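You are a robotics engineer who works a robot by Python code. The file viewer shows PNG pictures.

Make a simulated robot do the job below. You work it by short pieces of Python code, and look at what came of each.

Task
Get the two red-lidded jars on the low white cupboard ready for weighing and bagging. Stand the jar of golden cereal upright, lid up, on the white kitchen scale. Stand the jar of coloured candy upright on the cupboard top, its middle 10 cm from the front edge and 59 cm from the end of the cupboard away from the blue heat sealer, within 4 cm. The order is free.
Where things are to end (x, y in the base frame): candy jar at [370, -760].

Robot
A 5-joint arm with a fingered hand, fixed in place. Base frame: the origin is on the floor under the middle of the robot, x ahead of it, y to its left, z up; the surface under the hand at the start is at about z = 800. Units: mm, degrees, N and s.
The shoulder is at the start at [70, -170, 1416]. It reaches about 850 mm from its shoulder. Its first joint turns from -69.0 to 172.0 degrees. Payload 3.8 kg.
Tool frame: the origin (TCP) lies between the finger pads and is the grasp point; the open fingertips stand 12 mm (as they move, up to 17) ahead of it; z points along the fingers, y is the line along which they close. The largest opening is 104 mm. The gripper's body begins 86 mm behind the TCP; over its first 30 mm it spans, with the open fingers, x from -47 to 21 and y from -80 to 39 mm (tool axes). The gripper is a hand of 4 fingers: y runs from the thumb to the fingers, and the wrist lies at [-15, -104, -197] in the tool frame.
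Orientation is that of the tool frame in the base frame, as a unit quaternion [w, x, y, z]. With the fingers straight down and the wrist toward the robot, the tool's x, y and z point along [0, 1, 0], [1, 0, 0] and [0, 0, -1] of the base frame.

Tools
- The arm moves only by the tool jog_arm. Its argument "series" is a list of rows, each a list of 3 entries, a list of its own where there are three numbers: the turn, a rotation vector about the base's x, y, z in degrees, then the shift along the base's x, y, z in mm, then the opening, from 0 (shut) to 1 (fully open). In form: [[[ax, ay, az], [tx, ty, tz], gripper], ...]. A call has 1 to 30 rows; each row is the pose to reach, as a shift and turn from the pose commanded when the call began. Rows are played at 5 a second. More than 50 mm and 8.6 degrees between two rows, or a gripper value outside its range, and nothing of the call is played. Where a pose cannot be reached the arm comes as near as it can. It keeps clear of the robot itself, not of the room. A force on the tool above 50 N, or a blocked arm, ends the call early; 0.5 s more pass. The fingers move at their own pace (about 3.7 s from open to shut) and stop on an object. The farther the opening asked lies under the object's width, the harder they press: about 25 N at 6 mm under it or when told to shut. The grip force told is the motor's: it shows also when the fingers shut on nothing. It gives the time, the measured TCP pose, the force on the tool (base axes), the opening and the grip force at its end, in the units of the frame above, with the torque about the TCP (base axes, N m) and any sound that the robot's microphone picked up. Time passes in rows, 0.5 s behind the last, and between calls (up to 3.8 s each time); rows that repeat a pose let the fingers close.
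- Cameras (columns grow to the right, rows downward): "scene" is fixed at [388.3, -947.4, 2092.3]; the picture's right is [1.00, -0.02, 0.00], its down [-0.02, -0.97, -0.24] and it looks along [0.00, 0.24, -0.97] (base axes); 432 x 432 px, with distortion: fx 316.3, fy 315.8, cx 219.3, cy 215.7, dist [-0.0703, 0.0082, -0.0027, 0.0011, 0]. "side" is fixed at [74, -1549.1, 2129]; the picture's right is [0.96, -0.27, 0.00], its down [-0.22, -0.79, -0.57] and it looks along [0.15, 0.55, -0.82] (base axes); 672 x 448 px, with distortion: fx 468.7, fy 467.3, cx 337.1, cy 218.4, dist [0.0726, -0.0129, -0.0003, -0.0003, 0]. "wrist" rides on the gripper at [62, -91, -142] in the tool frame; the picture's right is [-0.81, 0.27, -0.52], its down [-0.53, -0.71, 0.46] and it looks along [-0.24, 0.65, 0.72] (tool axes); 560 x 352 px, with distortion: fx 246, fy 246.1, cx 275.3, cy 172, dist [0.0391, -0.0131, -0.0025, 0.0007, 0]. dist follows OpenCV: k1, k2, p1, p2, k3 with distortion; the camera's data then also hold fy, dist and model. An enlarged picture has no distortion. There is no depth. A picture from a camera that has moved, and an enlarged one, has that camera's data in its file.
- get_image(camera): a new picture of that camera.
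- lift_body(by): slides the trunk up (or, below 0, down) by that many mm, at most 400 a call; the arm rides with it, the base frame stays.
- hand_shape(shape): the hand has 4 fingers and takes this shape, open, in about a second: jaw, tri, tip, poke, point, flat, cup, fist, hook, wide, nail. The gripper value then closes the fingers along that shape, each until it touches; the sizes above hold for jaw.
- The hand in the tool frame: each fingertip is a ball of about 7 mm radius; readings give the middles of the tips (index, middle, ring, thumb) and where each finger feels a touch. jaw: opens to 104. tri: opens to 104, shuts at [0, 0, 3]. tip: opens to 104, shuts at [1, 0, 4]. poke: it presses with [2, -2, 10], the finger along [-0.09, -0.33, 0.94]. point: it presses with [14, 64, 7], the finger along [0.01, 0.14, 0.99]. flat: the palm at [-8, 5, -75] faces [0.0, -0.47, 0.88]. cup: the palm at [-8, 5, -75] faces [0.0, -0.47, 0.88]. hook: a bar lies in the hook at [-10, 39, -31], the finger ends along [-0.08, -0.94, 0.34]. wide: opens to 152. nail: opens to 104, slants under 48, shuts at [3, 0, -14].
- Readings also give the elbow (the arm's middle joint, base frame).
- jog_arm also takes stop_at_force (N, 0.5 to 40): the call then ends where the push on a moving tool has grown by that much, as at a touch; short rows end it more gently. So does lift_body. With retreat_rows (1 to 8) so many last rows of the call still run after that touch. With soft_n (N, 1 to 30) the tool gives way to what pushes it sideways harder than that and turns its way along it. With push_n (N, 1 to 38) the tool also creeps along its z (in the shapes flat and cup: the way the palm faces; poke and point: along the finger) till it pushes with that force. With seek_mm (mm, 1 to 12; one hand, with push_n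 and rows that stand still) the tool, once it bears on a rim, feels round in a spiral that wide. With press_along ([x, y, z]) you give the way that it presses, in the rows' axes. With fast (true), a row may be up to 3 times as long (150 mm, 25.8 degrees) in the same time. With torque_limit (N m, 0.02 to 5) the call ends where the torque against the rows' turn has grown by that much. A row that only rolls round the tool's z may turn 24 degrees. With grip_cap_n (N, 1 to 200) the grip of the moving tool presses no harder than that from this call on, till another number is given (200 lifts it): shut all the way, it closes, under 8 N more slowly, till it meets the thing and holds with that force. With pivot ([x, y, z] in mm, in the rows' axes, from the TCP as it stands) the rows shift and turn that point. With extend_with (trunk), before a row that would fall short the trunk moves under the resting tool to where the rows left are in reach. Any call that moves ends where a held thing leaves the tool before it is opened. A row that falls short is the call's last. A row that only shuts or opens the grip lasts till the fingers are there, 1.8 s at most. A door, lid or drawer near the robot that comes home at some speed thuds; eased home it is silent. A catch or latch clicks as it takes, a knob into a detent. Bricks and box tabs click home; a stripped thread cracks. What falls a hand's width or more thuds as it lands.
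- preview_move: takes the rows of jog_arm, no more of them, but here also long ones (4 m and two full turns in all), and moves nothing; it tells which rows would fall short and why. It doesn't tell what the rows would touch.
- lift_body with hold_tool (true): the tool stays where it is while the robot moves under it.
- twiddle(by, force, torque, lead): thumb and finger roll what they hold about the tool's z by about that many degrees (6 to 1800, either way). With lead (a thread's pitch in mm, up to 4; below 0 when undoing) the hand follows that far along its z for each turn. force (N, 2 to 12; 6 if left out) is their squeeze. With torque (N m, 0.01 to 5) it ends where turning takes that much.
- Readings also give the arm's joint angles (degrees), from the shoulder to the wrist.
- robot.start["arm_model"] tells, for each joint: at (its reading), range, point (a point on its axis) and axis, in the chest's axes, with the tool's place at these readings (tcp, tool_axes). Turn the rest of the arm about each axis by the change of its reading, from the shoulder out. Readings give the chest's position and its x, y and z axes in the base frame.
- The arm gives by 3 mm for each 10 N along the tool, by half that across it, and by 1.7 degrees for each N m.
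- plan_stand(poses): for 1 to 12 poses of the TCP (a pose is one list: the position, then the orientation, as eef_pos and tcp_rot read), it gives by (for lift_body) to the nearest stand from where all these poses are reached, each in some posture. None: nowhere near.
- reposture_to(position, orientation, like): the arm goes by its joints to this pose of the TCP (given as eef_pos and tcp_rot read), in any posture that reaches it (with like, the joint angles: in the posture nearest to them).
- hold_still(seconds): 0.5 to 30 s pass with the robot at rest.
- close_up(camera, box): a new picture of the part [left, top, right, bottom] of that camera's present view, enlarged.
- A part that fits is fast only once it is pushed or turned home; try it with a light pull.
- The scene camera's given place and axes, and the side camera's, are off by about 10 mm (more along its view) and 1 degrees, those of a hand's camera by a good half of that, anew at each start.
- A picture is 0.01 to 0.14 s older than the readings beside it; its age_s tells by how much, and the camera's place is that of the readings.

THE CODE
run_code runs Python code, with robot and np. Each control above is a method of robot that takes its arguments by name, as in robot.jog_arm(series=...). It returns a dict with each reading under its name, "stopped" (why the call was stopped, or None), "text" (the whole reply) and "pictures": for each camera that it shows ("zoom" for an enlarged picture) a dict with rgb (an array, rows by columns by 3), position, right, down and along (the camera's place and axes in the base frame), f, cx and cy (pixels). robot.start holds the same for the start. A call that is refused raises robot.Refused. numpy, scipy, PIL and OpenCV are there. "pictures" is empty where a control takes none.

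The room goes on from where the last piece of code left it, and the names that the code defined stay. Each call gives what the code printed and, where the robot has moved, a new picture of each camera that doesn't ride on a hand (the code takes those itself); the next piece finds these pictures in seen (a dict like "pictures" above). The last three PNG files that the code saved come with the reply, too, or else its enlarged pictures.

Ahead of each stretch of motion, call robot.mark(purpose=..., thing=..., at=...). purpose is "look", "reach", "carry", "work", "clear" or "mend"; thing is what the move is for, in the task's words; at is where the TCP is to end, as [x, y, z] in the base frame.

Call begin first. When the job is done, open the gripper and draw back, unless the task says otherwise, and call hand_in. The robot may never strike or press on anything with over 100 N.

Request:
begin()

```text
The code runs in /workdir/runs/start0.
clock: 0.0
eef_pos: [605.6, -351.8, 1152.8]
tcp_rot: [-0.001, 0.706, 0.708, 0.002]
contact_force: [0.4, 0.6, 0.9]
wrist_torque: [-0.01, -0.02, -0.06]
finger_gap: 103.9
gripper_force: 0.1
shape: jaw
fingertips: [[5.5, 57.5, 2.8], [-11.5, 58.9, 3.5], [-27.9, 58.7, -0.4], [0.0, -58.7, 1.8]]
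joint angles: [-52.5, 146.7, 0.0, 91.9, 0.0, -1.5, 146.7]
elbow: [312.5, -356.3, 1563.1]
trunk travel left (down, up): [-869.0, 71.0]
chest position: [-0.0, -0.3, 1416.5]
chest axes: [[1.0, 0.0, -0.0001], [0.0, 1.0, 0.0002], [0.0001, -0.0002, 1.0]]
at 0 s; pictures: scene, side
```

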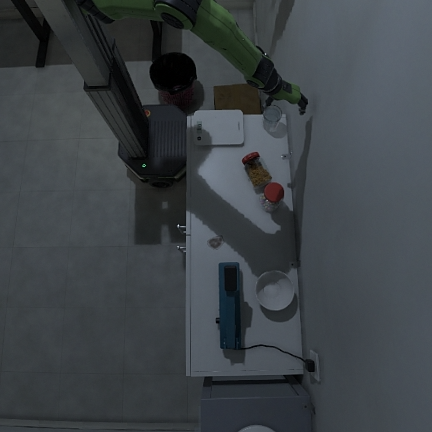

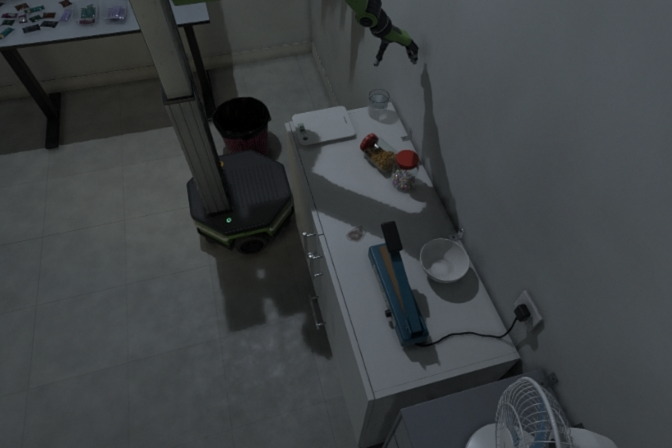

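```python
print(robot.start.keys())
print(robot.start['text'])
print(robot.start['arm_model'])
for k,v in robot.start['pictures'].items():
    print(k,{a:b for a,b in v.items() if a!='rgb'})
from PIL import Image
z1=robot.close_up(camera='scene',box=[180,90,310,220])
z2=robot.close_up(camera='side',box=[280,80,440,210])
print(z1['text']); print(z2['text'])
def save(p,name,gain=1.0):
    im=np.clip(p['rgb'].astype(float)*gain,0,255).astype(np.uint8)
    Image.fromarray(im).save(name)
    print(name,im.shape)
save(z1['pictures']['zoom'],'a.png',1.6); save(z2['pictures']['zoom'],'b.png',1.6)
w=robot.get_image(camera='wrist')
print(w['pictures'].keys())
save(w['pictures']['wrist'],'c.png',1.5)
```

```text
dict_keys(['stopped', 'text', 'clock', 'eef_pos', 'tcp_rot', 'contact_force', 'wrist_torque', 'finger_gap', 'gripper_force', 'shape', 'fingertips', 'joint angles', 'elbow', 'trunk travel left (down, up)', 'chest position', 'chest axes', 'pictures', 'arm_model'])
clock: 0.0
eef_pos: [605.6, -351.8, 1152.8]
tcp_rot: [-0.001, 0.706, 0.708, 0.002]
contact_force: [0.4, 0.6, 0.9]
wrist_torque: [-0.01, -0.02, -0.06]
finger_gap: 103.9
gripper_force: 0.1
shape: jaw
fingertips: [[5.5, 57.5, 2.8], [-11.5, 58.9, 3.5], [-27.9, 58.7, -0.4], [0.0, -58.7, 1.8]]
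joint angles: [-52.5, 146.7, 0.0, 91.9, 0.0, -1.5, 146.7]
elbow: [312.5, -356.3, 1563.1]
trunk travel left (down, up): [-869.0, 71.0]
chest position: [-0.0, -0.3, 1416.5]
chest axes: [[1.0, 0.0, -0.0001], [0.0, 1.0, 0.0002], [0.0001, -0.0002, 1.0]]
{'at': [-52.55, 146.68, 0.0, 91.91, 0.0, -1.54, 146.7], 'range': [[-66.0, 170.0], [-23.0, 147.0], [0.0, 0.0], [2.0, 144.0], [0.0, 0.0], [-115.0, 115.0], [-172.0, 172.0]], 'point': [[69.9, -100.1, 0.1], [69.9, -169.2, 0.1], [137.5, -225.2, 51.9], [313.1, -355.7, 149.2], [386.5, -370.3, 89.9], [499.4, -366.9, -66.2], [532.6, -366.7, -110.1]], 'axis': [[0.0, -1.0, 0.0002], [-0.6082, 0.0002, 0.7938], [0.0, 0.0, 0.0], [0.4361, 0.8357, 0.3339], [0.0, 0.0, 0.0], [0.4361, 0.8357, 0.3339], [0.6039, 0.0033, -0.797]], 'slides': [False, False, False, False, False, False, False], 'tcp': [604.4, -351.1, -263.2], 'tool_axes': [[-0.0018, 1.0, 0.0028], [1.0, 0.0018, 0.0027], [0.0027, 0.0028, -1.0]]}
scene {'position': array([ 388.3, -947.4, 2092.3]), 'right': array([ 0.9999, -0.0158,  0.    ]), 'down': array([-0.0154, -0.9704, -0.2409]), 'along': array([ 0.0038,  0.2408, -0.9706]), 'f': 316.3, 'cx': 219.3, 'cy': 215.7, 'fy': 315.8, 'dist': array([-0.0703,  0.0082, -0.0027,  0.0011,  0.    ]), 'model': 'radial', 'age_s': 0.02}
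wrist {'position': array([ 514.8, -291.2, 1295.5]), 'right': array([ 0.2748, -0.8115,  0.5158]), 'down': array([-0.7114, -0.5325, -0.4587]), 'along': array([ 0.6468, -0.2408, -0.7236]), 'f': 246.0, 'cx': 275.3, 'cy': 172.0, 'fy': 246.1, 'dist': array([ 0.0391, -0.0131, -0.0025,  0.0007,  0.    ]), 'model': 'radial', 'age_s': 0.019}
side {'position': array([   74. , -1549.1,  2129. ]), 'right': array([ 0.9624, -0.2715,  0.    ]), 'down': array([-0.2235, -0.7922, -0.5679]), 'along': array([ 0.1542,  0.5466, -0.8231]), 'f': 468.7, 'cx': 337.1, 'cy': 218.4, 'fy': 467.3, 'dist': array([ 0.0726, -0.0129, -0.0003, -0.0003,  0.    ]), 'model': 'radial', 'age_s': 0.02}
3.28 times; it has an f, cx and cy of its own
3.46 times; it has an f, cx and cy of its own
a.png (432, 432, 3)
b.png (448, 672, 3)
dict_keys(['wrist'])
c.png (352, 560, 3)
at 0 s; pictures: a.png, b.png, c.png
```

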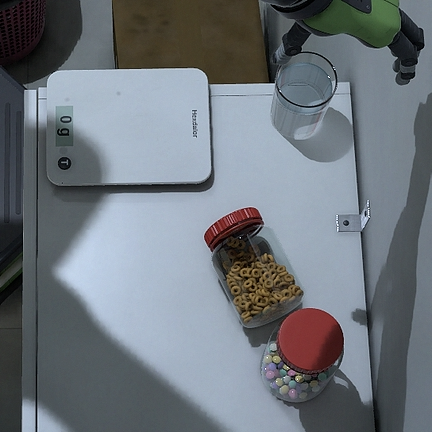

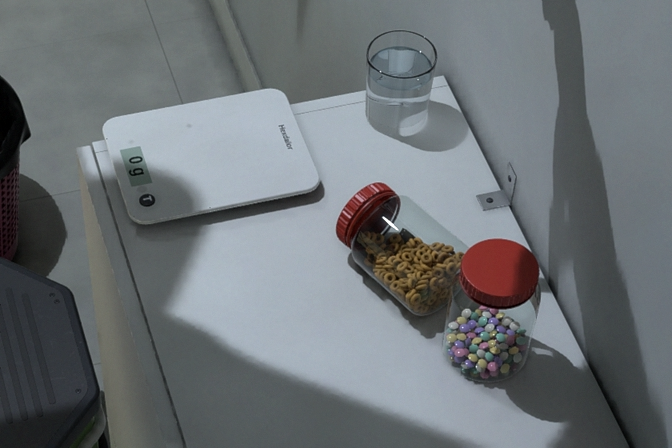

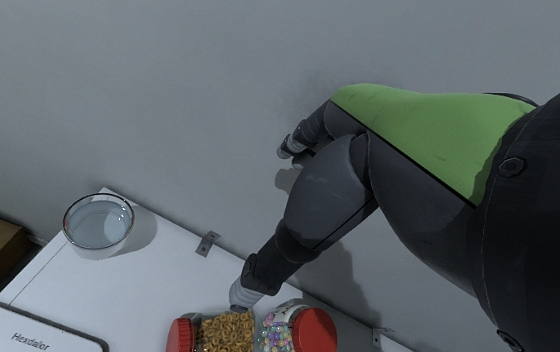

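```python
import cv2
def zoom(cam,box,name=None,gain=1.6,up=2):
    r=robot.close_up(camera=cam,box=box)
    p=r['pictures']['zoom']
    if name:
        im=np.clip(p['rgb'].astype(float)*gain,0,255).astype(np.uint8)
        im=cv2.resize(im,None,fx=up,fy=up,interpolation=cv2.INTER_CUBIC)
        Image.fromarray(im).save(name)
    print(r['text'],{a:b for a,b in p.items() if a!='rgb'},p['rgb'].shape)
    return p
A=zoom('scene',[230,145,300,215],'a.png')
B=zoom('side',[338,125,443,195],'b.png')
C=zoom('wrist',[150,252,350,352],'c.png')
```

```text
6.12 times; it has an f, cx and cy of its own {'position': array([ 388.3, -947.4, 2092.3]), 'right': array([ 0.9999, -0.0158,  0.    ]), 'down': array([-0.0154, -0.9704, -0.2409]), 'along': array([ 0.0038,  0.2408, -0.9706]), 'f': 1936.5, 'cx': -65.5, 'cy': 435.6, 'age_s': 0.02} (432, 432, 3)
6.40 times; it has an f, cx and cy of its own {'position': array([   74. , -1549.1,  2129. ]), 'right': array([ 0.9624, -0.2715,  0.    ]), 'down': array([-0.2235, -0.7922, -0.5679]), 'along': array([ 0.1542,  0.5466, -0.8231]), 'f': 2998.0, 'cx': -4.4, 'cy': 597.4, 'age_s': 0.02} (448, 672, 3)
2.82 times; it has an f, cx and cy of its own {'position': array([ 514.8, -291.2, 1295.5]), 'right': array([ 0.2748, -0.8115,  0.5158]), 'down': array([-0.7114, -0.5325, -0.4587]), 'along': array([ 0.6468, -0.2408, -0.7236]), 'f': 694.6, 'cx': 350.4, 'cy': -155.1, 'age_s': 0.019} (350, 560, 3)
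at 0 s; pictures: a.png, b.png, c.png
```

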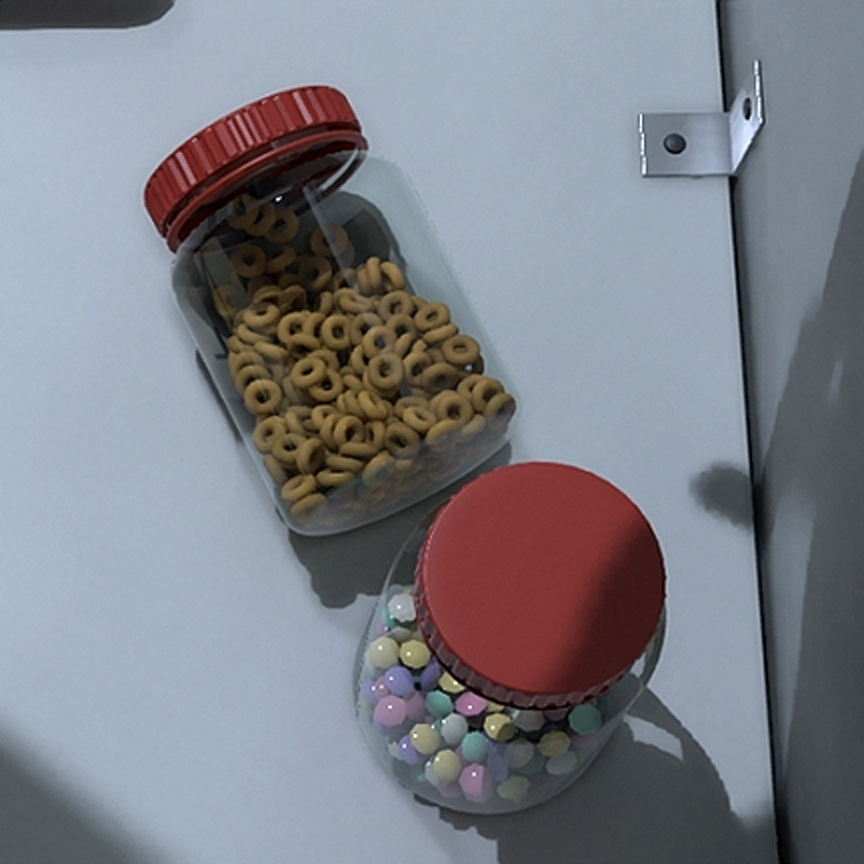

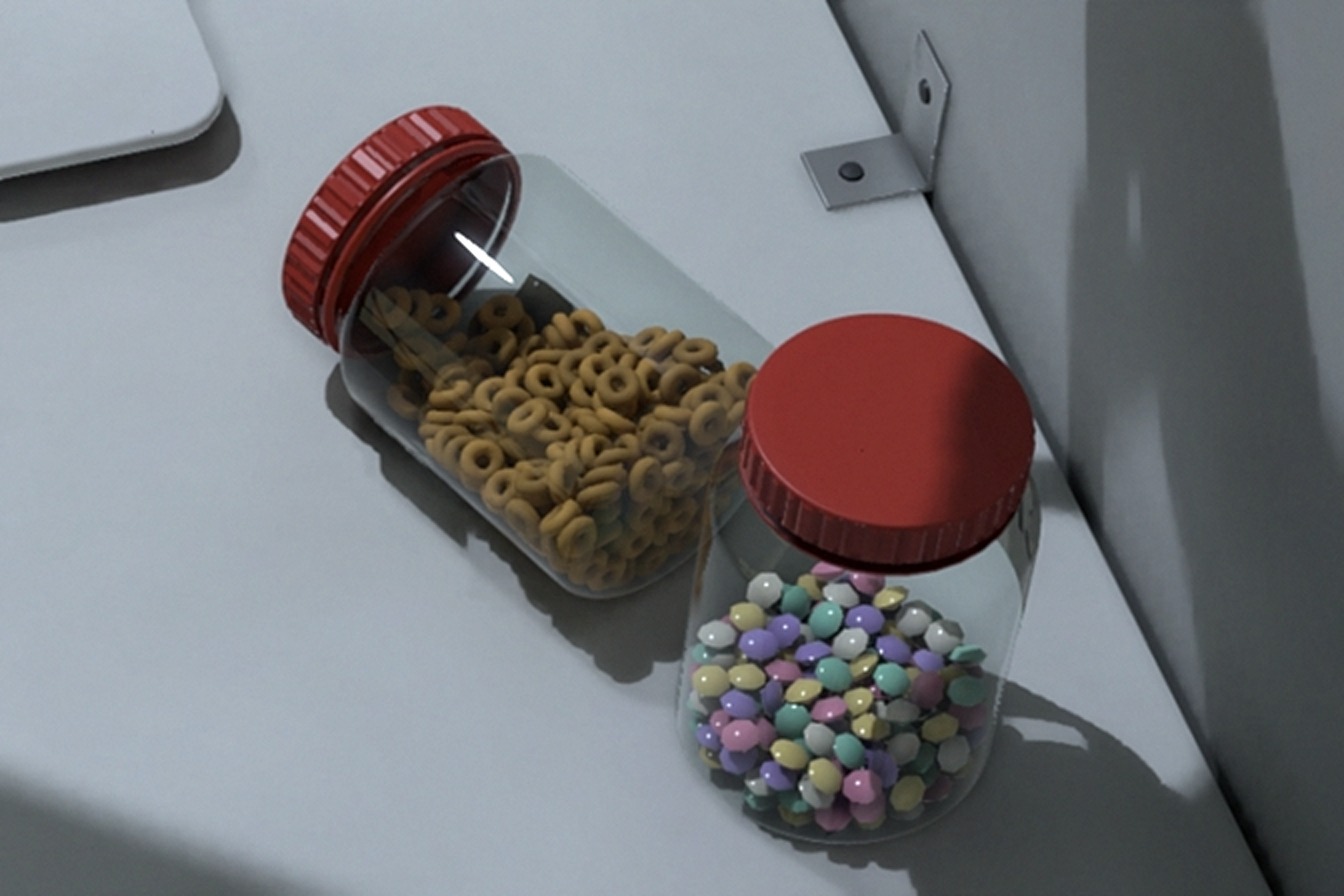

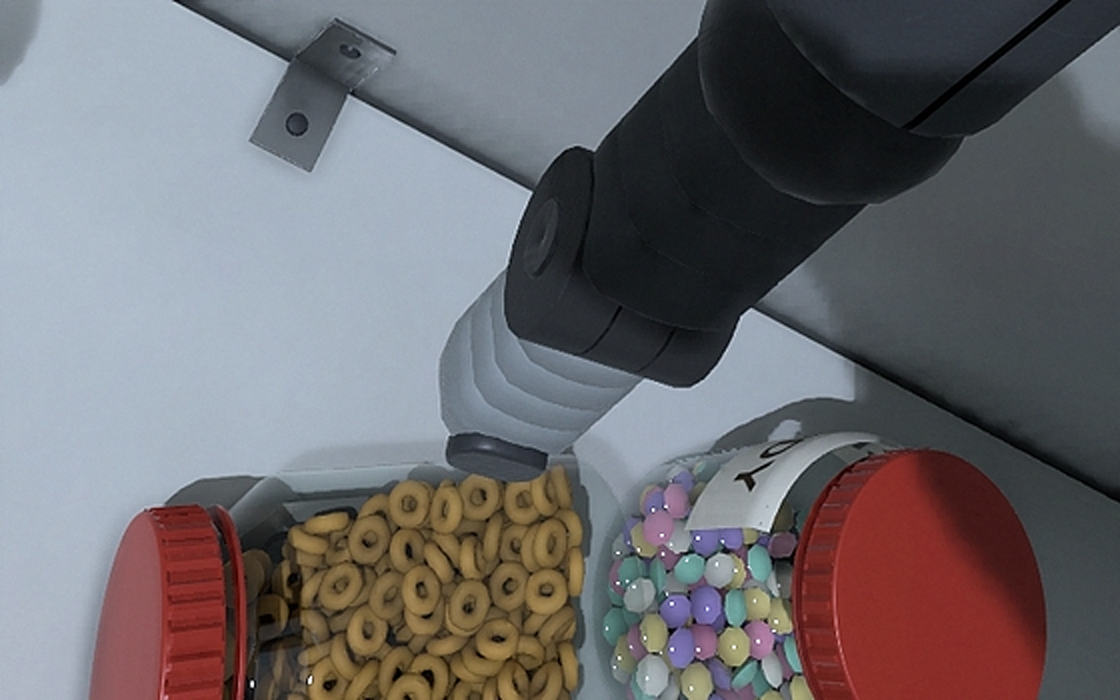

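```python
D=zoom('scene',[182,95,254,167],'a.png')
E=zoom('side',[275,95,380,165],'b.png')
F=zoom('wrist',[0,180,280,352],'c.png')
```

```text
5.91 times; it has an f, cx and cy of its own {'position': array([ 388.3, -947.4, 2092.3]), 'right': array([ 0.9999, -0.0158,  0.    ]), 'down': array([-0.0154, -0.9704, -0.2409]), 'along': array([ 0.0038,  0.2408, -0.9706]), 'f': 1869.0, 'cx': 223.9, 'cy': 720.1, 'age_s': 0.02} (432, 432, 3)
6.41 times; it has an f, cx and cy of its own {'position': array([   74. , -1549.1,  2129. ]), 'right': array([ 0.9624, -0.2715,  0.    ]), 'down': array([-0.2235, -0.7922, -0.5679]), 'along': array([ 0.1542,  0.5466, -0.8231]), 'f': 3006.2, 'cx': 397.3, 'cy': 790.3, 'age_s': 0.02} (448, 672, 3)
2.04 times; it has an f, cx and cy of its own {'position': array([ 514.8, -291.2, 1295.5]), 'right': array([ 0.2748, -0.8115,  0.5158]), 'down': array([-0.7114, -0.5325, -0.4587]), 'along': array([ 0.6468, -0.2408, -0.7236]), 'f': 502.6, 'cx': 550.3, 'cy': -15.0, 'age_s': 0.019} (350, 560, 3)
at 0 s; pictures: a.png, b.png, c.png
```

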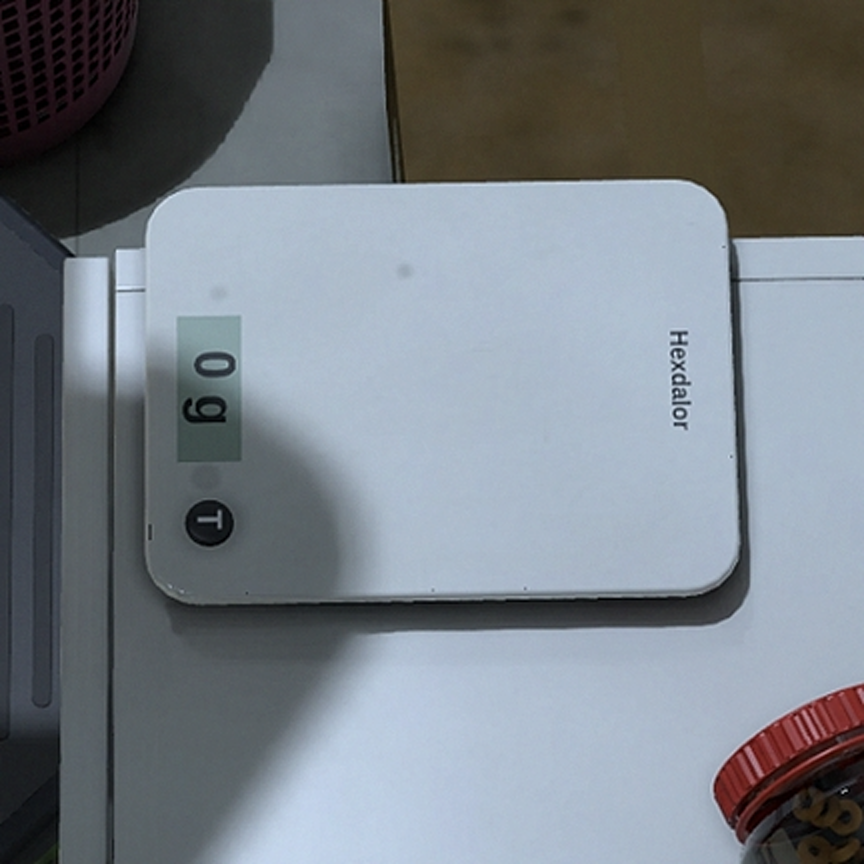

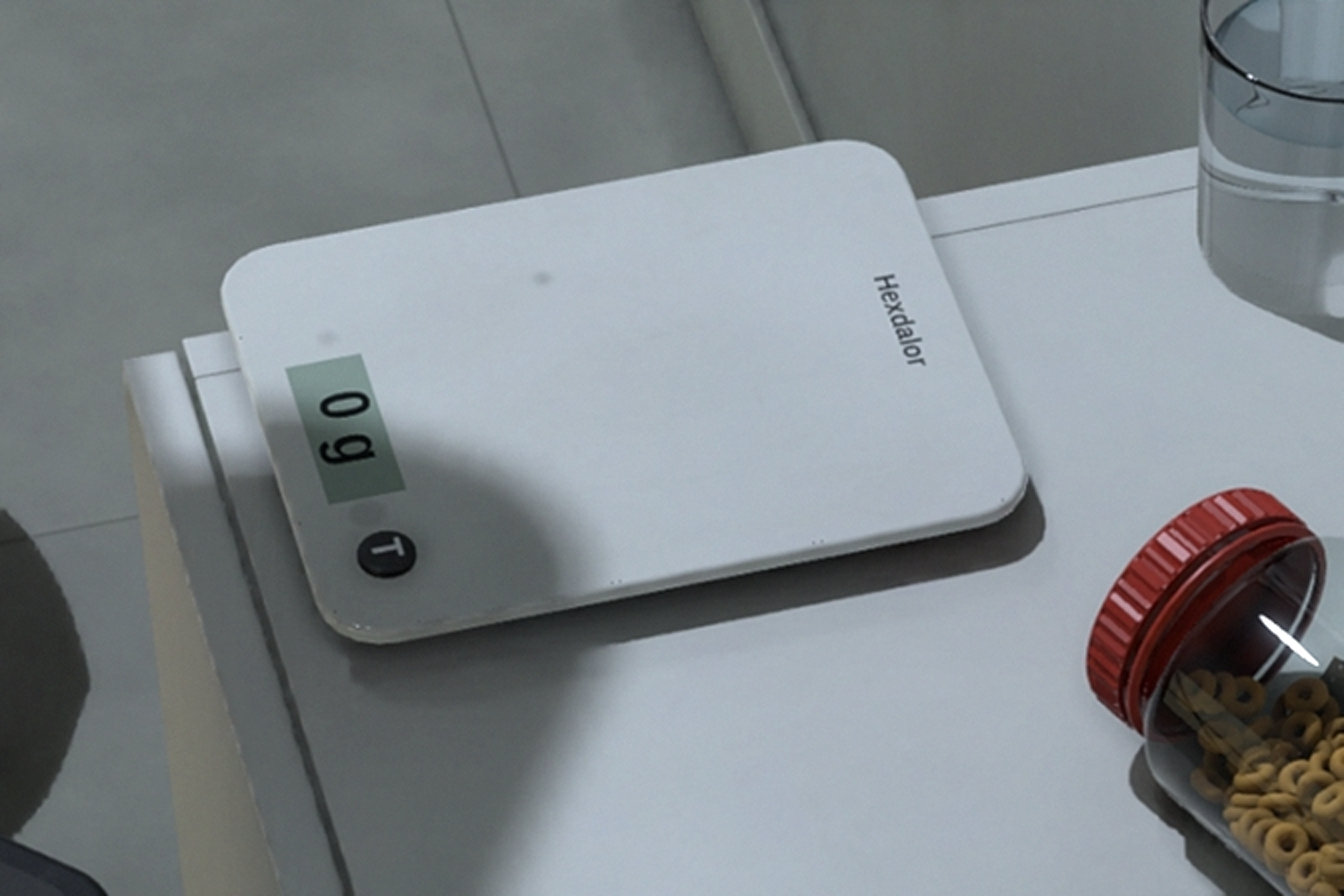

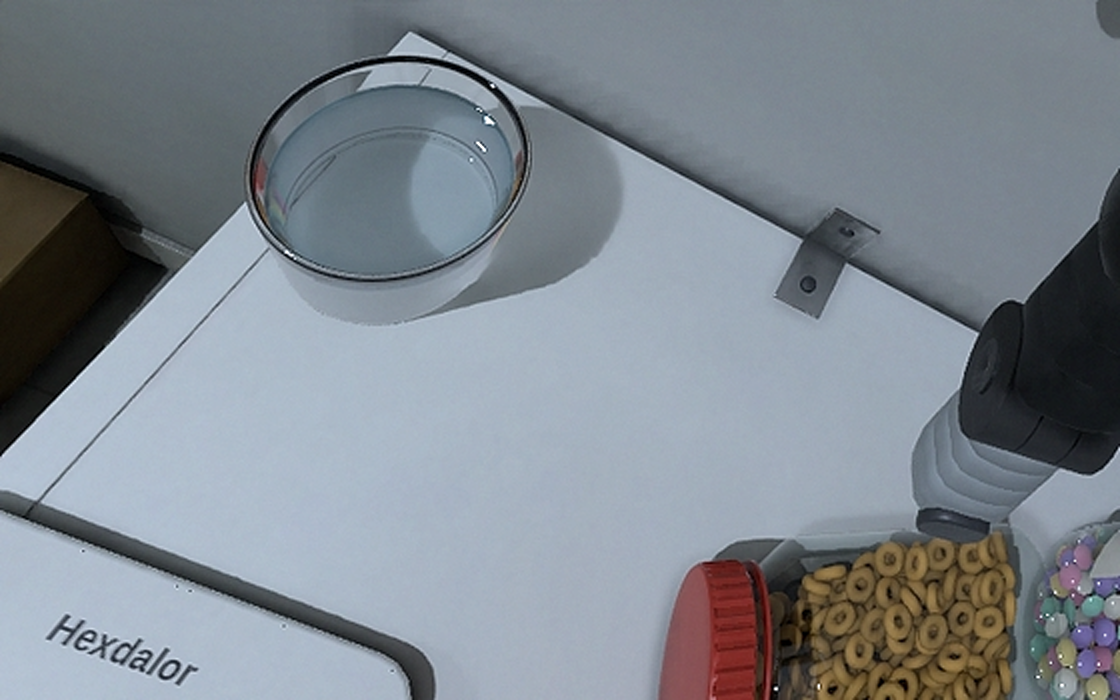

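```python
G=zoom('scene',[245,68,317,140],'a.png')
H=zoom('side',[320,20,470,125],'b.png')
I=zoom('scene',[175,200,315,390],'c.png')
```

```text
5.80 times; it has an f, cx and cy of its own {'position': array([ 388.3, -947.4, 2092.3]), 'right': array([ 0.9999, -0.0158,  0.    ]), 'down': array([-0.0154, -0.9704, -0.2409]), 'along': array([ 0.0038,  0.2408, -0.9706]), 'f': 1833.8, 'cx': -147.1, 'cy': 872.6, 'age_s': 0.02} (432, 432, 3)
4.33 times; it has an f, cx and cy of its own {'position': array([   74. , -1549.1,  2129. ]), 'right': array([ 0.9624, -0.2715,  0.    ]), 'down': array([-0.2235, -0.7922, -0.5679]), 'along': array([ 0.1542,  0.5466, -0.8231]), 'f': 2027.8, 'cx': 87.7, 'cy': 849.9, 'age_s': 0.02} (448, 672, 3)
2.20 times; it has an f, cx and cy of its own {'position': array([ 388.3, -947.4, 2092.3]), 'right': array([ 0.9999, -0.0158,  0.    ]), 'down': array([-0.0154, -0.9704, -0.2409]), 'along': array([ 0.0038,  0.2408, -0.9706]), 'f': 696.4, 'cx': 157.5, 'cy': 34.5, 'age_s': 0.02} (432, 432, 3)
at 0 s; pictures: a.png, b.png, c.png
```

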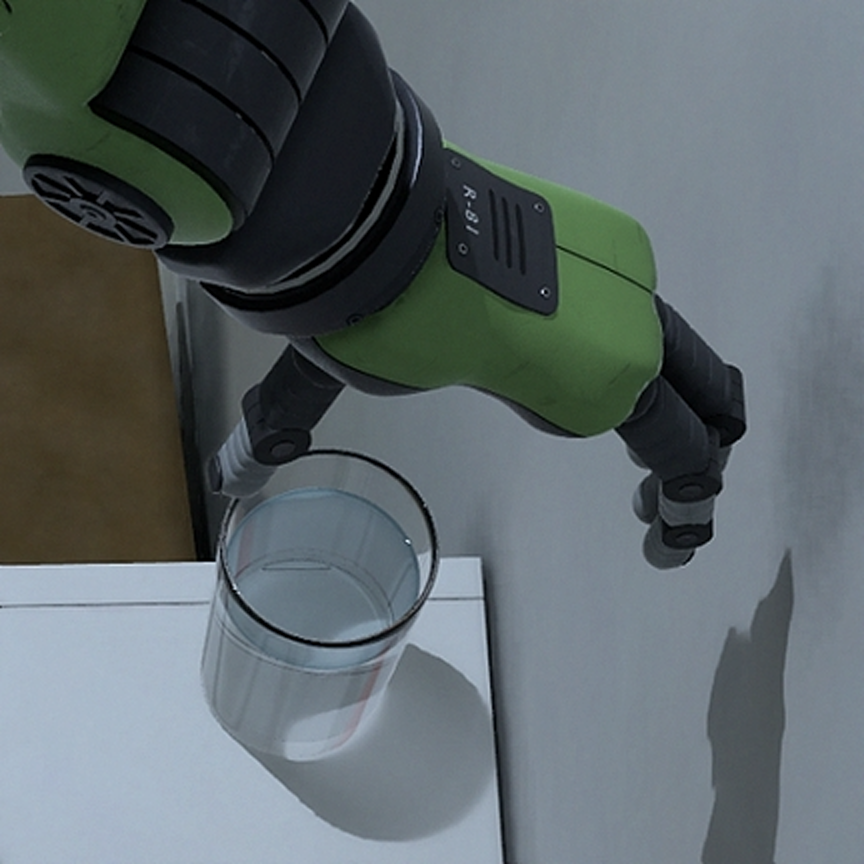

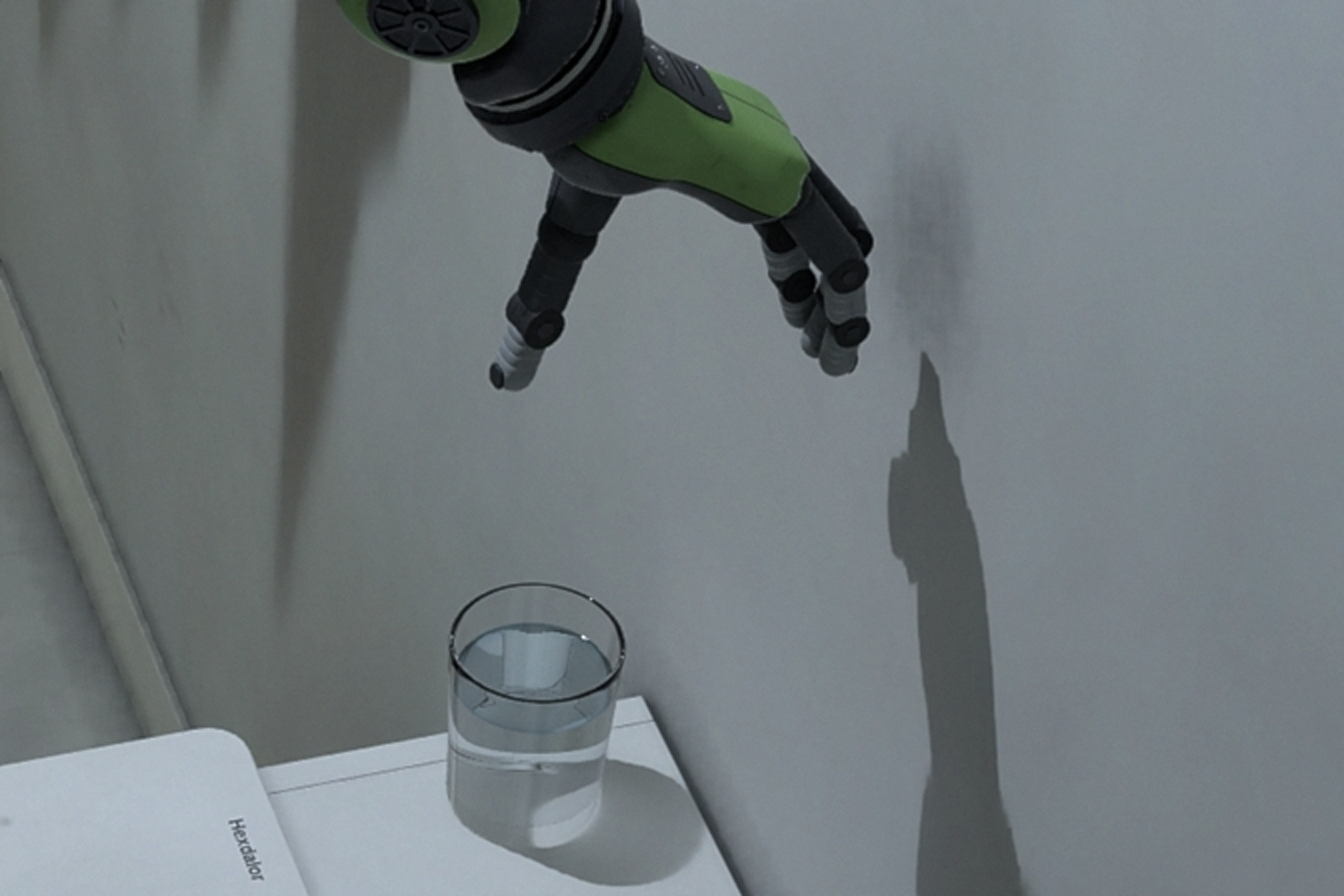

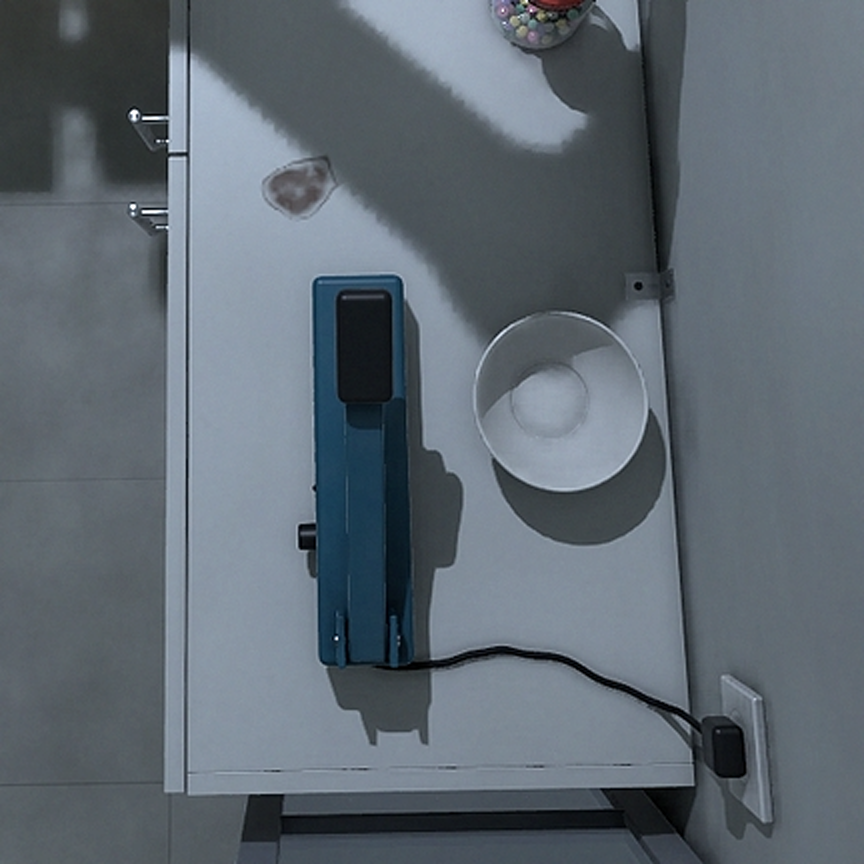

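```python
J=zoom('scene',[175,215,255,295],'a.png')
K=zoom('side',[295,200,430,290],'b.png')
L=zoom('side',[300,215,570,410],'c.png')
```

```text
5.34 times; it has an f, cx and cy of its own {'position': array([ 388.3, -947.4, 2092.3]), 'right': array([ 0.9999, -0.0158,  0.    ]), 'down': array([-0.0154, -0.9704, -0.2409]), 'along': array([ 0.0038,  0.2408, -0.9706]), 'f': 1690.3, 'cx': 239.2, 'cy': 3.6, 'age_s': 0.02} (432, 432, 3)
4.97 times; it has an f, cx and cy of its own {'position': array([   74. , -1549.1,  2129. ]), 'right': array([ 0.9624, -0.2715,  0.    ]), 'down': array([-0.2235, -0.7922, -0.5679]), 'along': array([ 0.1542,  0.5466, -0.8231]), 'f': 2329.4, 'cx': 210.2, 'cy': 91.7, 'age_s': 0.02} (448, 672, 3)
2.32 times; it has an f, cx and cy of its own {'position': array([   74. , -1549.1,  2129. ]), 'right': array([ 0.9624, -0.2715,  0.    ]), 'down': array([-0.2235, -0.7922, -0.5679]), 'along': array([ 0.1542,  0.5466, -0.8231]), 'f': 1085.9, 'cx': 113.4, 'cy': 7.8, 'age_s': 0.02} (448, 672, 3)
at 0 s; pictures: a.png, b.png, c.png
```

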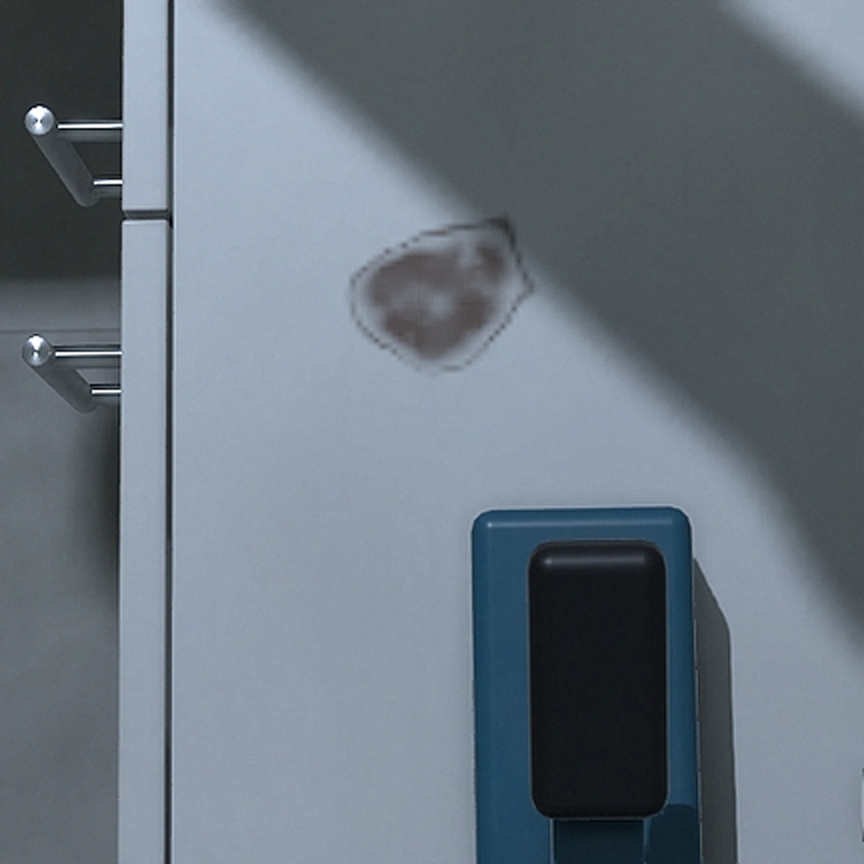

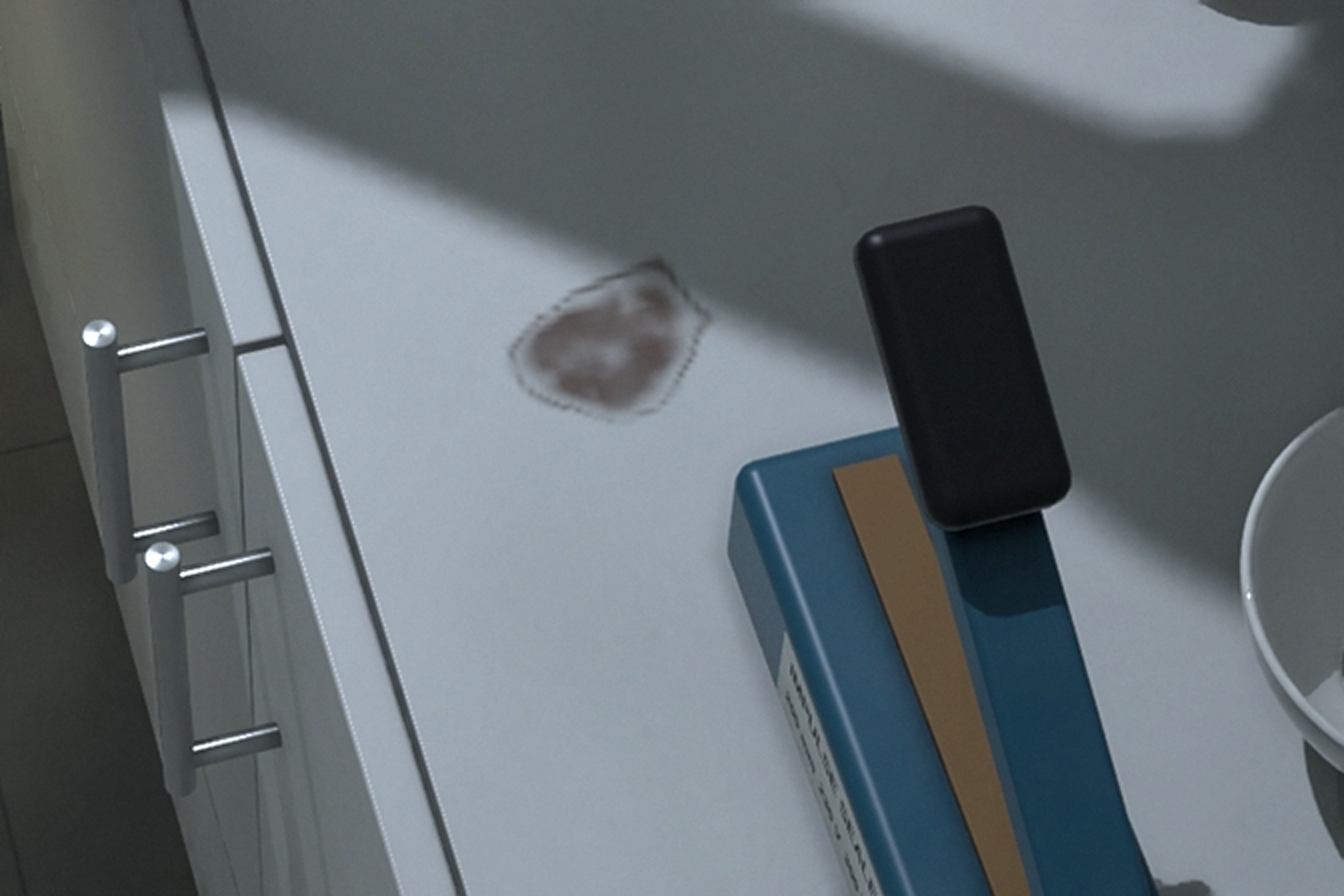

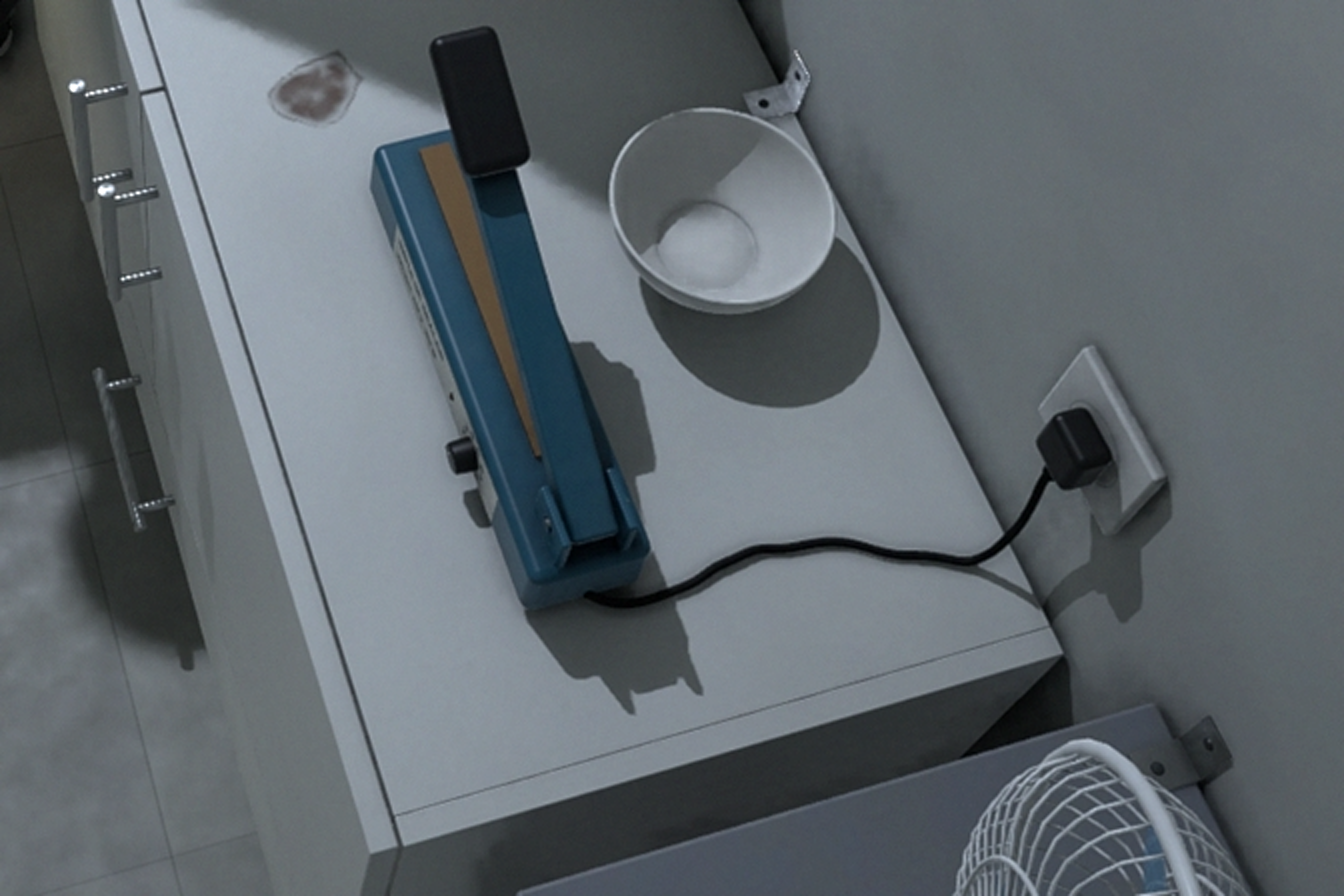

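```python
from scipy.spatial.transform import Rotation as Rot
from scipy.optimize import least_squares
np.set_printoptions(precision=1,suppress=True,linewidth=150)
def q2R(q): return Rot.from_quat([q[1],q[2],q[3],q[0]]).as_matrix()
def R2q(R):
    q=Rot.from_matrix(R).as_quat(); return [float(q[3]),float(q[0]),float(q[1]),float(q[2])]
for p in (A,D,G,I,J): p['cam']='scene'
for p in (B,E,H,K,L): p['cam']='side'
for p in (C,F): p['cam']='wrist'
corr={c:np.zeros(6) for c in ('scene','side','wrist')}
def campose(p,cr=None):
    cr=corr if cr is None else cr
    c=cr[p['cam']]
    R0=np.array([p['right'],p['down'],p['along']]).T
    U,_,Vt=np.linalg.svd(R0);R0=U@Vt
    return p['position']+R0@c[:3], R0@Rot.from_rotvec(np.radians(c[3:])).as_matrix()
def proj(p,X,cr=None,up=2):
    o,R=campose(p,cr)
    v=(np.asarray(X,float)-o)@R
    uv=np.stack([p['f']*v[...,0]/v[...,2]+p['cx'],p['f']*v[...,1]/v[...,2]+p['cy']],-1)
    return (uv+0.5)*up-0.5
def ray(p,uv,cr=None,up=2):
    o,R=campose(p,cr)
    u=(np.asarray(uv,float)+0.5)/up-0.5
    d=R@np.array([(u[0]-p['cx'])/p['f'],(u[1]-p['cy'])/p['f'],1]);return o,d/np.linalg.norm(d)
def tri(obs):
    M=np.zeros((3,3));b=np.zeros(3)
    for p,uv in obs:
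        o,d=ray(p,uv);P=np.eye(3)-np.outer(d,d);M+=P;b+=P@o
    X=np.linalg.solve(M,b)
    return X
def onz(p,uv,z):
    o,d=ray(p,uv);return o+d*(z-o[2])/d[2]
obs={
'screw1':[(A,(675,144)),(B,(851,171)),(C,(296,124))],
'screw2':[(A,(747,108)),(B,(924,91)),(C,(349,51))],
'br1':[(A,(640,114)),(B,(801,152)),(C,(250,140))],
'br2':[(A,(642,177)),(B,(828,209)),(C,(311,171))],
'backc':[(G,(481,557)),(H,(642,696)),(F,(411,31))],
'frontc':[(D,(116,250)),(E,(183,339))],
'doorc':[(D,(65,258)),(E,(123,360))],
'spot':[(D,(405,271)),(E,(543,279))],
'T':[(D,(209,523)),(E,(387,553))],
'd1':[(D,(177,317)),(E,(286,368))],
'd2':[(D,(241,316)),(E,(360,353))],
'd3':[(D,(242,461)),(E,(406,490))],
'd4':[(D,(177,462)),(E,(329,504))],
'H':[(D,(679,336)),(E,(885,280)),(F,(64,632))],
'st1':[(J,(507,219)),(K,(659,261))],
'st2':[(J,(533,288)),(K,(711,319))],
'h1':[(J,(39,120)),(K,(99,333))],
'h2':[(J,(37,349)),(K,(162,556))],
'gap':[(J,(122,220)),(K,(240,355))],
'farb':[(I,(694,786)),(L,(1063,655))],
'farf':[(I,(187,794)),(L,(401,846))],
'screw3':[(I,(638,286)),(L,(764,103))],
'clid':[(A,(545,579)),(B,(890,421))],
'thumb':[(G,(235,476)),(H,(517,372))],
'ring':[(G,(665,546)),(H,(838,358))],
}
names=list(obs)
X0=np.array([tri(obs[n]) for n in names])
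for n,x in zip(names,X0): print(n,x,[np.round(proj(p,x)-uv,1) for p,uv in obs[n]])
s=robot.start;Rs=q2R(s['tcp_rot']);Ps=np.array(s['eef_pos'])
tips=Ps+np.array(s['fingertips'])@Rs.T;print(tips)
cams=['scene','side','wrist']
def res(v):
    cr={c:v[6*i:6*i+6] for i,c in enumerate(cams)}
    X=dict(zip(names,v[20:].reshape(-1,3)));zt,zs=v[18:20]
    r=[]
    for n in names:
        for p,uv in obs[n]: r+=list((proj(p,X[n],cr)-uv)/(4 if n in('thumb','ring') else 1.5))
    for c in cams:
        k=0.6 if c=='wrist' else 1
        r+=list(cr[c]/(k*np.array([7,7,12,.7,.7,.7])))
    for n in ('backc','frontc','st1','st2','farb','farf'): r.append((X[n][2]-zt)/0.5)
    for n in ('spot','d1','d2','d3','d4','H'): r.append((X[n][2]-zs)/0.5)
    r.append((zt-800)/6)
    r+=list((X['thumb']-tips[3])/2.5)+list((X['ring']-tips[2])/2.5)
    return np.array(r)
sol=least_squares(res,np.r_[np.zeros(18),800,820,X0.ravel()])
v=sol.x;corr={c:v[6*i:6*i+6] for i,c in enumerate(cams)}
print(corr,v[18:20],sol.cost)
for n,x in zip(names,v[20:].reshape(-1,3)): print(n,x,[np.round(proj(p,x)-uv,1) for p,uv in obs[n]])
```

```text
screw1 [ 681.9 -370.2  804.4] [array([-13.1,  18.9]), array([  9.6, -16.9]), array([-7.1, -6.1])]
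screw2 [ 701.6 -370.3  833.3] [array([-12.8,  19.8]), array([  9.6, -17.8]), array([-7.6, -5.6])]
br1 [ 670.  -358.6  804.5] [array([-13.1,  19.2]), array([  9.8, -17. ]), array([-7.6, -6.1])]
br2 [ 669.9 -382.4  803.6] [array([-11.7,  18.8]), array([  9.4, -17.3]), array([-7.8, -4.7])]
backc [ 701.5 -159.2  801.7] [array([-10.8,  22.9]), array([  5.3, -10.2]), array([-9.3, -7.8])]
frontc [ 270.2 -136.2  777.4] [array([-0.4, -0.3]), array([0.5, 0.2])]
doorc [ 250.  -138.3  775.6] [array([-0.3, -0.2]), array([0.3, 0.2])]
spot [ 383.9 -156.3  792.2] [array([-0.3, -0.2]), array([0.4, 0.1])]
T [ 307.6 -265.   797.6] [array([-1.5, -0.9]), array([2. , 0.8])]
d1 [ 295.6 -177.2  796.3] [array([-0.2, -0.2]), array([0.3, 0.1])]
d2 [ 320.  -176.3  795.3] [array([-1.1, -0.7]), array([1.5, 0.6])]
d3 [ 320.  -237.5  794.5] [array([-1.5, -0.9]), array([2. , 0.8])]
d4 [ 295.4 -238.7  796.3] [array([-1.2, -0.7]), array([1.6, 0.6])]
H [ 483.1 -212.6  823.4] [array([-10. ,  19.8]), array([  9.4, -14.3]), array([-14. ,  -5.4])]
st1 [ 400.9 -705.6  775.5] [array([-5.9, -3. ]), array([7.3, 1.5])]
st2 [ 410.8 -733.4  775.5] [array([-5.4, -2.7]), array([6.8, 1.4])]
h1 [ 209.8 -653.2  731. ] [array([-5. , -2.7]), array([6.3, 1.9])]
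h2 [ 209.9 -747.5  729.6] [array([-6.1, -3.2]), array([7.7, 2.1])]
gap [ 249.6 -704.2  776.9] [array([-4.1, -2.2]), array([5.2, 1.4])]
farb [  708.3 -1263.2   768.4] [array([-4.4, -2.4]), array([6.7, 0.4])]
farf [  268.1 -1261.4   772.7] [array([-4.6, -2.5]), array([7.5, 1.4])]
screw3 [ 690.  -833.4  775.1] [array([-2.9, -1.3]), array([4.1, 0.3])]
clid [ 609.5 -558.7  906.9] [array([-6.6, -3. ]), array([8.5, 1.1])]
thumb [ 553.8 -328.9 1136.7] [array([1.6, 0.9]), array([-1.3, -0.4])]
ring [ 678.2 -351.5 1133.7] [array([-1.8, -0.8]), array([1.5, 0.2])]
[[ 663.1 -346.1 1150.1]
 [ 664.5 -363.1 1149.3]
 [ 664.4 -379.5 1153.2]
 [ 546.9 -352.  1150.9]]
{'scene': array([-2.3, -2.5,  2.6, -0.7, -0.1,  0.1]), 'side': array([ 1.3, -2.2, -2. , -0.2,  0.1, -0.4]), 'wrist': array([ 0.3,  2.2,  2. , -0.2,  0.1, -0. ])} [797.4 816.1] 7.221061270360601
screw1 [ 680.9 -377.5  799.3] [array([-0.4, -0.7]), array([-0.1,  0.5]), array([ 0.5, -0.4])]
screw2 [ 700.6 -377.4  828.4] [array([ 0.4, -0. ]), array([ 0.2, -0.1]), array([-0.3,  0.5])]
br1 [ 669.1 -365.8  799.2] [array([-0.5, -0.4]), array([0.2, 0.3]), array([ 0.2, -0.3])]
br2 [ 669.  -389.7  798.5] [array([ 1.1, -0.4]), array([-0.4,  0.2]), array([0. , 0.6])]
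backc [ 699.8 -167.3  797.4] [array([0.3, 1. ]), array([ 0.2, -0.8]), array([-0.8,  0.1])]
frontc [ 268.4 -167.8  797.4] [array([ 0. , -0.3]), array([0. , 0.3])]
doorc [ 248.6 -169.8  795.5] [array([0.1, 0. ]), array([-0.1, -0. ])]
spot [ 379.3 -190.1  816. ] [array([-0. ,  0.7]), array([-0.1, -0.7])]
T [ 305.2 -293.4  817.9] [array([-0., -0.]), array([0., 0.])]
d1 [ 293.4 -207.6  816.1] [array([0.6, 0. ]), array([-0.5,  0.1])]
d2 [ 317.1 -207.4  816.1] [array([-0.5, -0.5]), array([0.5, 0.3])]
d3 [ 317.2 -267.5  816. ] [array([-0.5,  0.2]), array([ 0.4, -0.4])]
d4 [ 293.2 -267.4  816.1] [array([ 0.2, -0.1]), array([-0.1,  0.2])]
H [ 481.8 -218.9  816.1] [array([-0.7, -0. ]), array([0. , 0.1]), array([ 0.1, -0.4])]
st1 [ 397.5 -724.2  797.4] [array([-0.4, -0.1]), array([0.4, 0. ])]
st2 [ 407.3 -751.4  797.4] [array([0.4, 0.1]), array([-0.4, -0. ])]
h1 [ 209.8 -672.7  751.3] [array([-0., -0.]), array([0., 0.])]
h2 [ 210.  -765.3  750.1] [array([-0.3, -0.1]), array([0.2, 0.1])]
gap [ 249.  -722.3  796.4] [array([1.5, 0.8]), array([-1.4, -0.4])]
farb [  699.3 -1271.7   797.3] [array([-0.2,  0.4]), array([ 0. , -0.4])]
farf [  267.6 -1270.7   797.3] [array([-1. ,  0.1]), array([ 0.6, -0.3])]
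screw3 [ 680.6 -850.   801.1] [array([0.2, 0.1]), array([-0.2, -0. ])]
clid [ 601.  -580.1  928.6] [array([-1.2, -0.6]), array([1.1, 0.2])]
thumb [ 546.1 -352.5 1151.1] [array([ 3.1, -0. ]), array([-3.3,  0.6])]
ring [ 665.7 -378.9 1153.7] [array([-0. ,  1.2]), array([-1.4, -0.7])]
at 0 s; pictures: none, as the robot has not moved
```

```python
def big(p,gain=1.6,up=2):
    im=np.clip(p['rgb'].astype(float)*gain,0,255).astype(np.uint8)
    return cv2.resize(im,None,fx=up,fy=up,interpolation=cv2.INTER_CUBIC)
def circ(c,ax,r,n=90):
    ax=np.asarray(ax,float);ax/=np.linalg.norm(ax)
    a=np.cross(ax,[0,0,1] if abs(ax[2])<.9 else [1,0,0]);a/=np.linalg.norm(a);b=np.cross(ax,a)
    t=np.linspace(0,2*np.pi,n)[:,None]
    return np.asarray(c)+r*(np.cos(t)*a+np.sin(t)*b)
def draw(im,p,pts,col=(0,255,0),up=2):
    uv=proj(p,pts,up=up);cv2.polylines(im,[np.round(uv*16).astype(np.int32)],False,col,1,cv2.LINE_AA,4)
print('candy lid', [onz(A,uv,928.6) for uv in [(424,578),(666,582),(545,461),(548,696)]])
print([onz(B,uv,928.6) for uv in [(746,420),(1034,425),(880,314),(895,527)]])
# cereal silhouettes
for nm,p,pts in [('A left',A,[(174,295),(228,410),(283,517)]),('A right',A,[(405,175),(462,285),(520,400)]),('A lid',A,[(145,200),(163,235),(345,95),(362,125)]),
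  ('B left',B,[(352,400),(450,490),(555,583)]),('B right',B,[(560,168),(670,257),(770,343)]),('C',C,[(290,473),(420,463),(570,453)])]:
    for z in (835,840,845): print(nm,z,[onz(p,uv,z)[:2] for uv in pts])
im=cv2.resize(np.clip((A['rgb'][30:290,50:290].astype(float)-10)*2.2,0,255).astype(np.uint8),None,fx=4,fy=4,interpolation=cv2.INTER_CUBIC);Image.fromarray(im).save('a.png')
im=cv2.resize(np.clip((B['rgb'][40:320,120:420].astype(float)-10)*2.6,0,255).astype(np.uint8),None,fx=4,fy=4,interpolation=cv2.INTER_CUBIC);Image.fromarray(im).save('b.png')
```

```text
candy lid [array([ 563.4, -579.3,  928.6]), array([ 639.2, -581.9,  928.6]), array([ 603.5, -541.3,  928.6]), array([ 600.1, -618.4,  928.6])]
[array([ 563.7, -569.5,  928.6]), array([ 637.3, -591.4,  928.6]), array([ 611.5, -543. ,  928.6]), array([ 589. , -615.2,  928.6])]
A left 835 [array([ 496.6, -446.3]), array([ 513.6, -488.6]), array([ 530.8, -527.4])]
A left 840 [array([ 496.1, -448.3]), array([ 513.1, -490.4]), array([ 530.3, -529. ])]
A left 845 [array([ 495.7, -450.3]), array([ 512.6, -492.2]), array([ 529.7, -530.7])]
A right 835 [array([ 578.4, -403.4]), array([ 596.1, -444.4]), array([ 613.8, -486.7])]
A right 840 [array([ 577.6, -405.5]), array([ 595.2, -446.4]), array([ 612.8, -488.5])]
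A right 845 [array([ 576.8, -407.7]), array([ 594.4, -448.4]), array([ 611.9, -490.4])]
A lid 835 [array([ 487.7, -411.1]), array([ 493.5, -424.2]), array([ 558.9, -373. ]), array([ 564.3, -384.4])]
A lid 840 [array([ 487.3, -413.2]), array([ 493.1, -426.2]), array([ 558.2, -375.3]), array([ 563.6, -386.6])]
A lid 845 [array([ 486.9, -415.3]), array([ 492.7, -428.3]), array([ 557.5, -377.6]), array([ 562.9, -388.9])]
B left 835 [array([ 494.5, -456.3]), array([ 511.2, -496.2]), array([ 529.1, -536.9])]
B left 840 [array([ 492.9, -460.5]), array([ 509.6, -500.3]), array([ 527.4, -540.8])]
B left 845 [array([ 491.3, -464.7]), array([ 507.9, -504.3]), array([ 525.6, -544.7])]
B right 835 [array([ 581.8, -384.9]), array([ 601.5, -427.4]), array([ 618.4, -467.1])]
B right 840 [array([ 579.8, -389.3]), array([ 599.5, -431.7]), array([ 616.3, -471.3])]
B right 845 [array([ 577.9, -393.8]), array([ 597.4, -436. ]), array([ 614.2, -475.4])]
C 835 [array([ 580. , -415.9]), array([ 596.1, -452.2]), array([ 616.4, -498.9])]
C 840 [array([ 579.3, -414.5]), array([ 595.3, -450.5]), array([ 615.3, -496.7])]
C 845 [array([ 578.6, -413.2]), array([ 594.4, -448.8]), array([ 614.2, -494.4])]
at 0 s; pictures: a.png, b.png
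```

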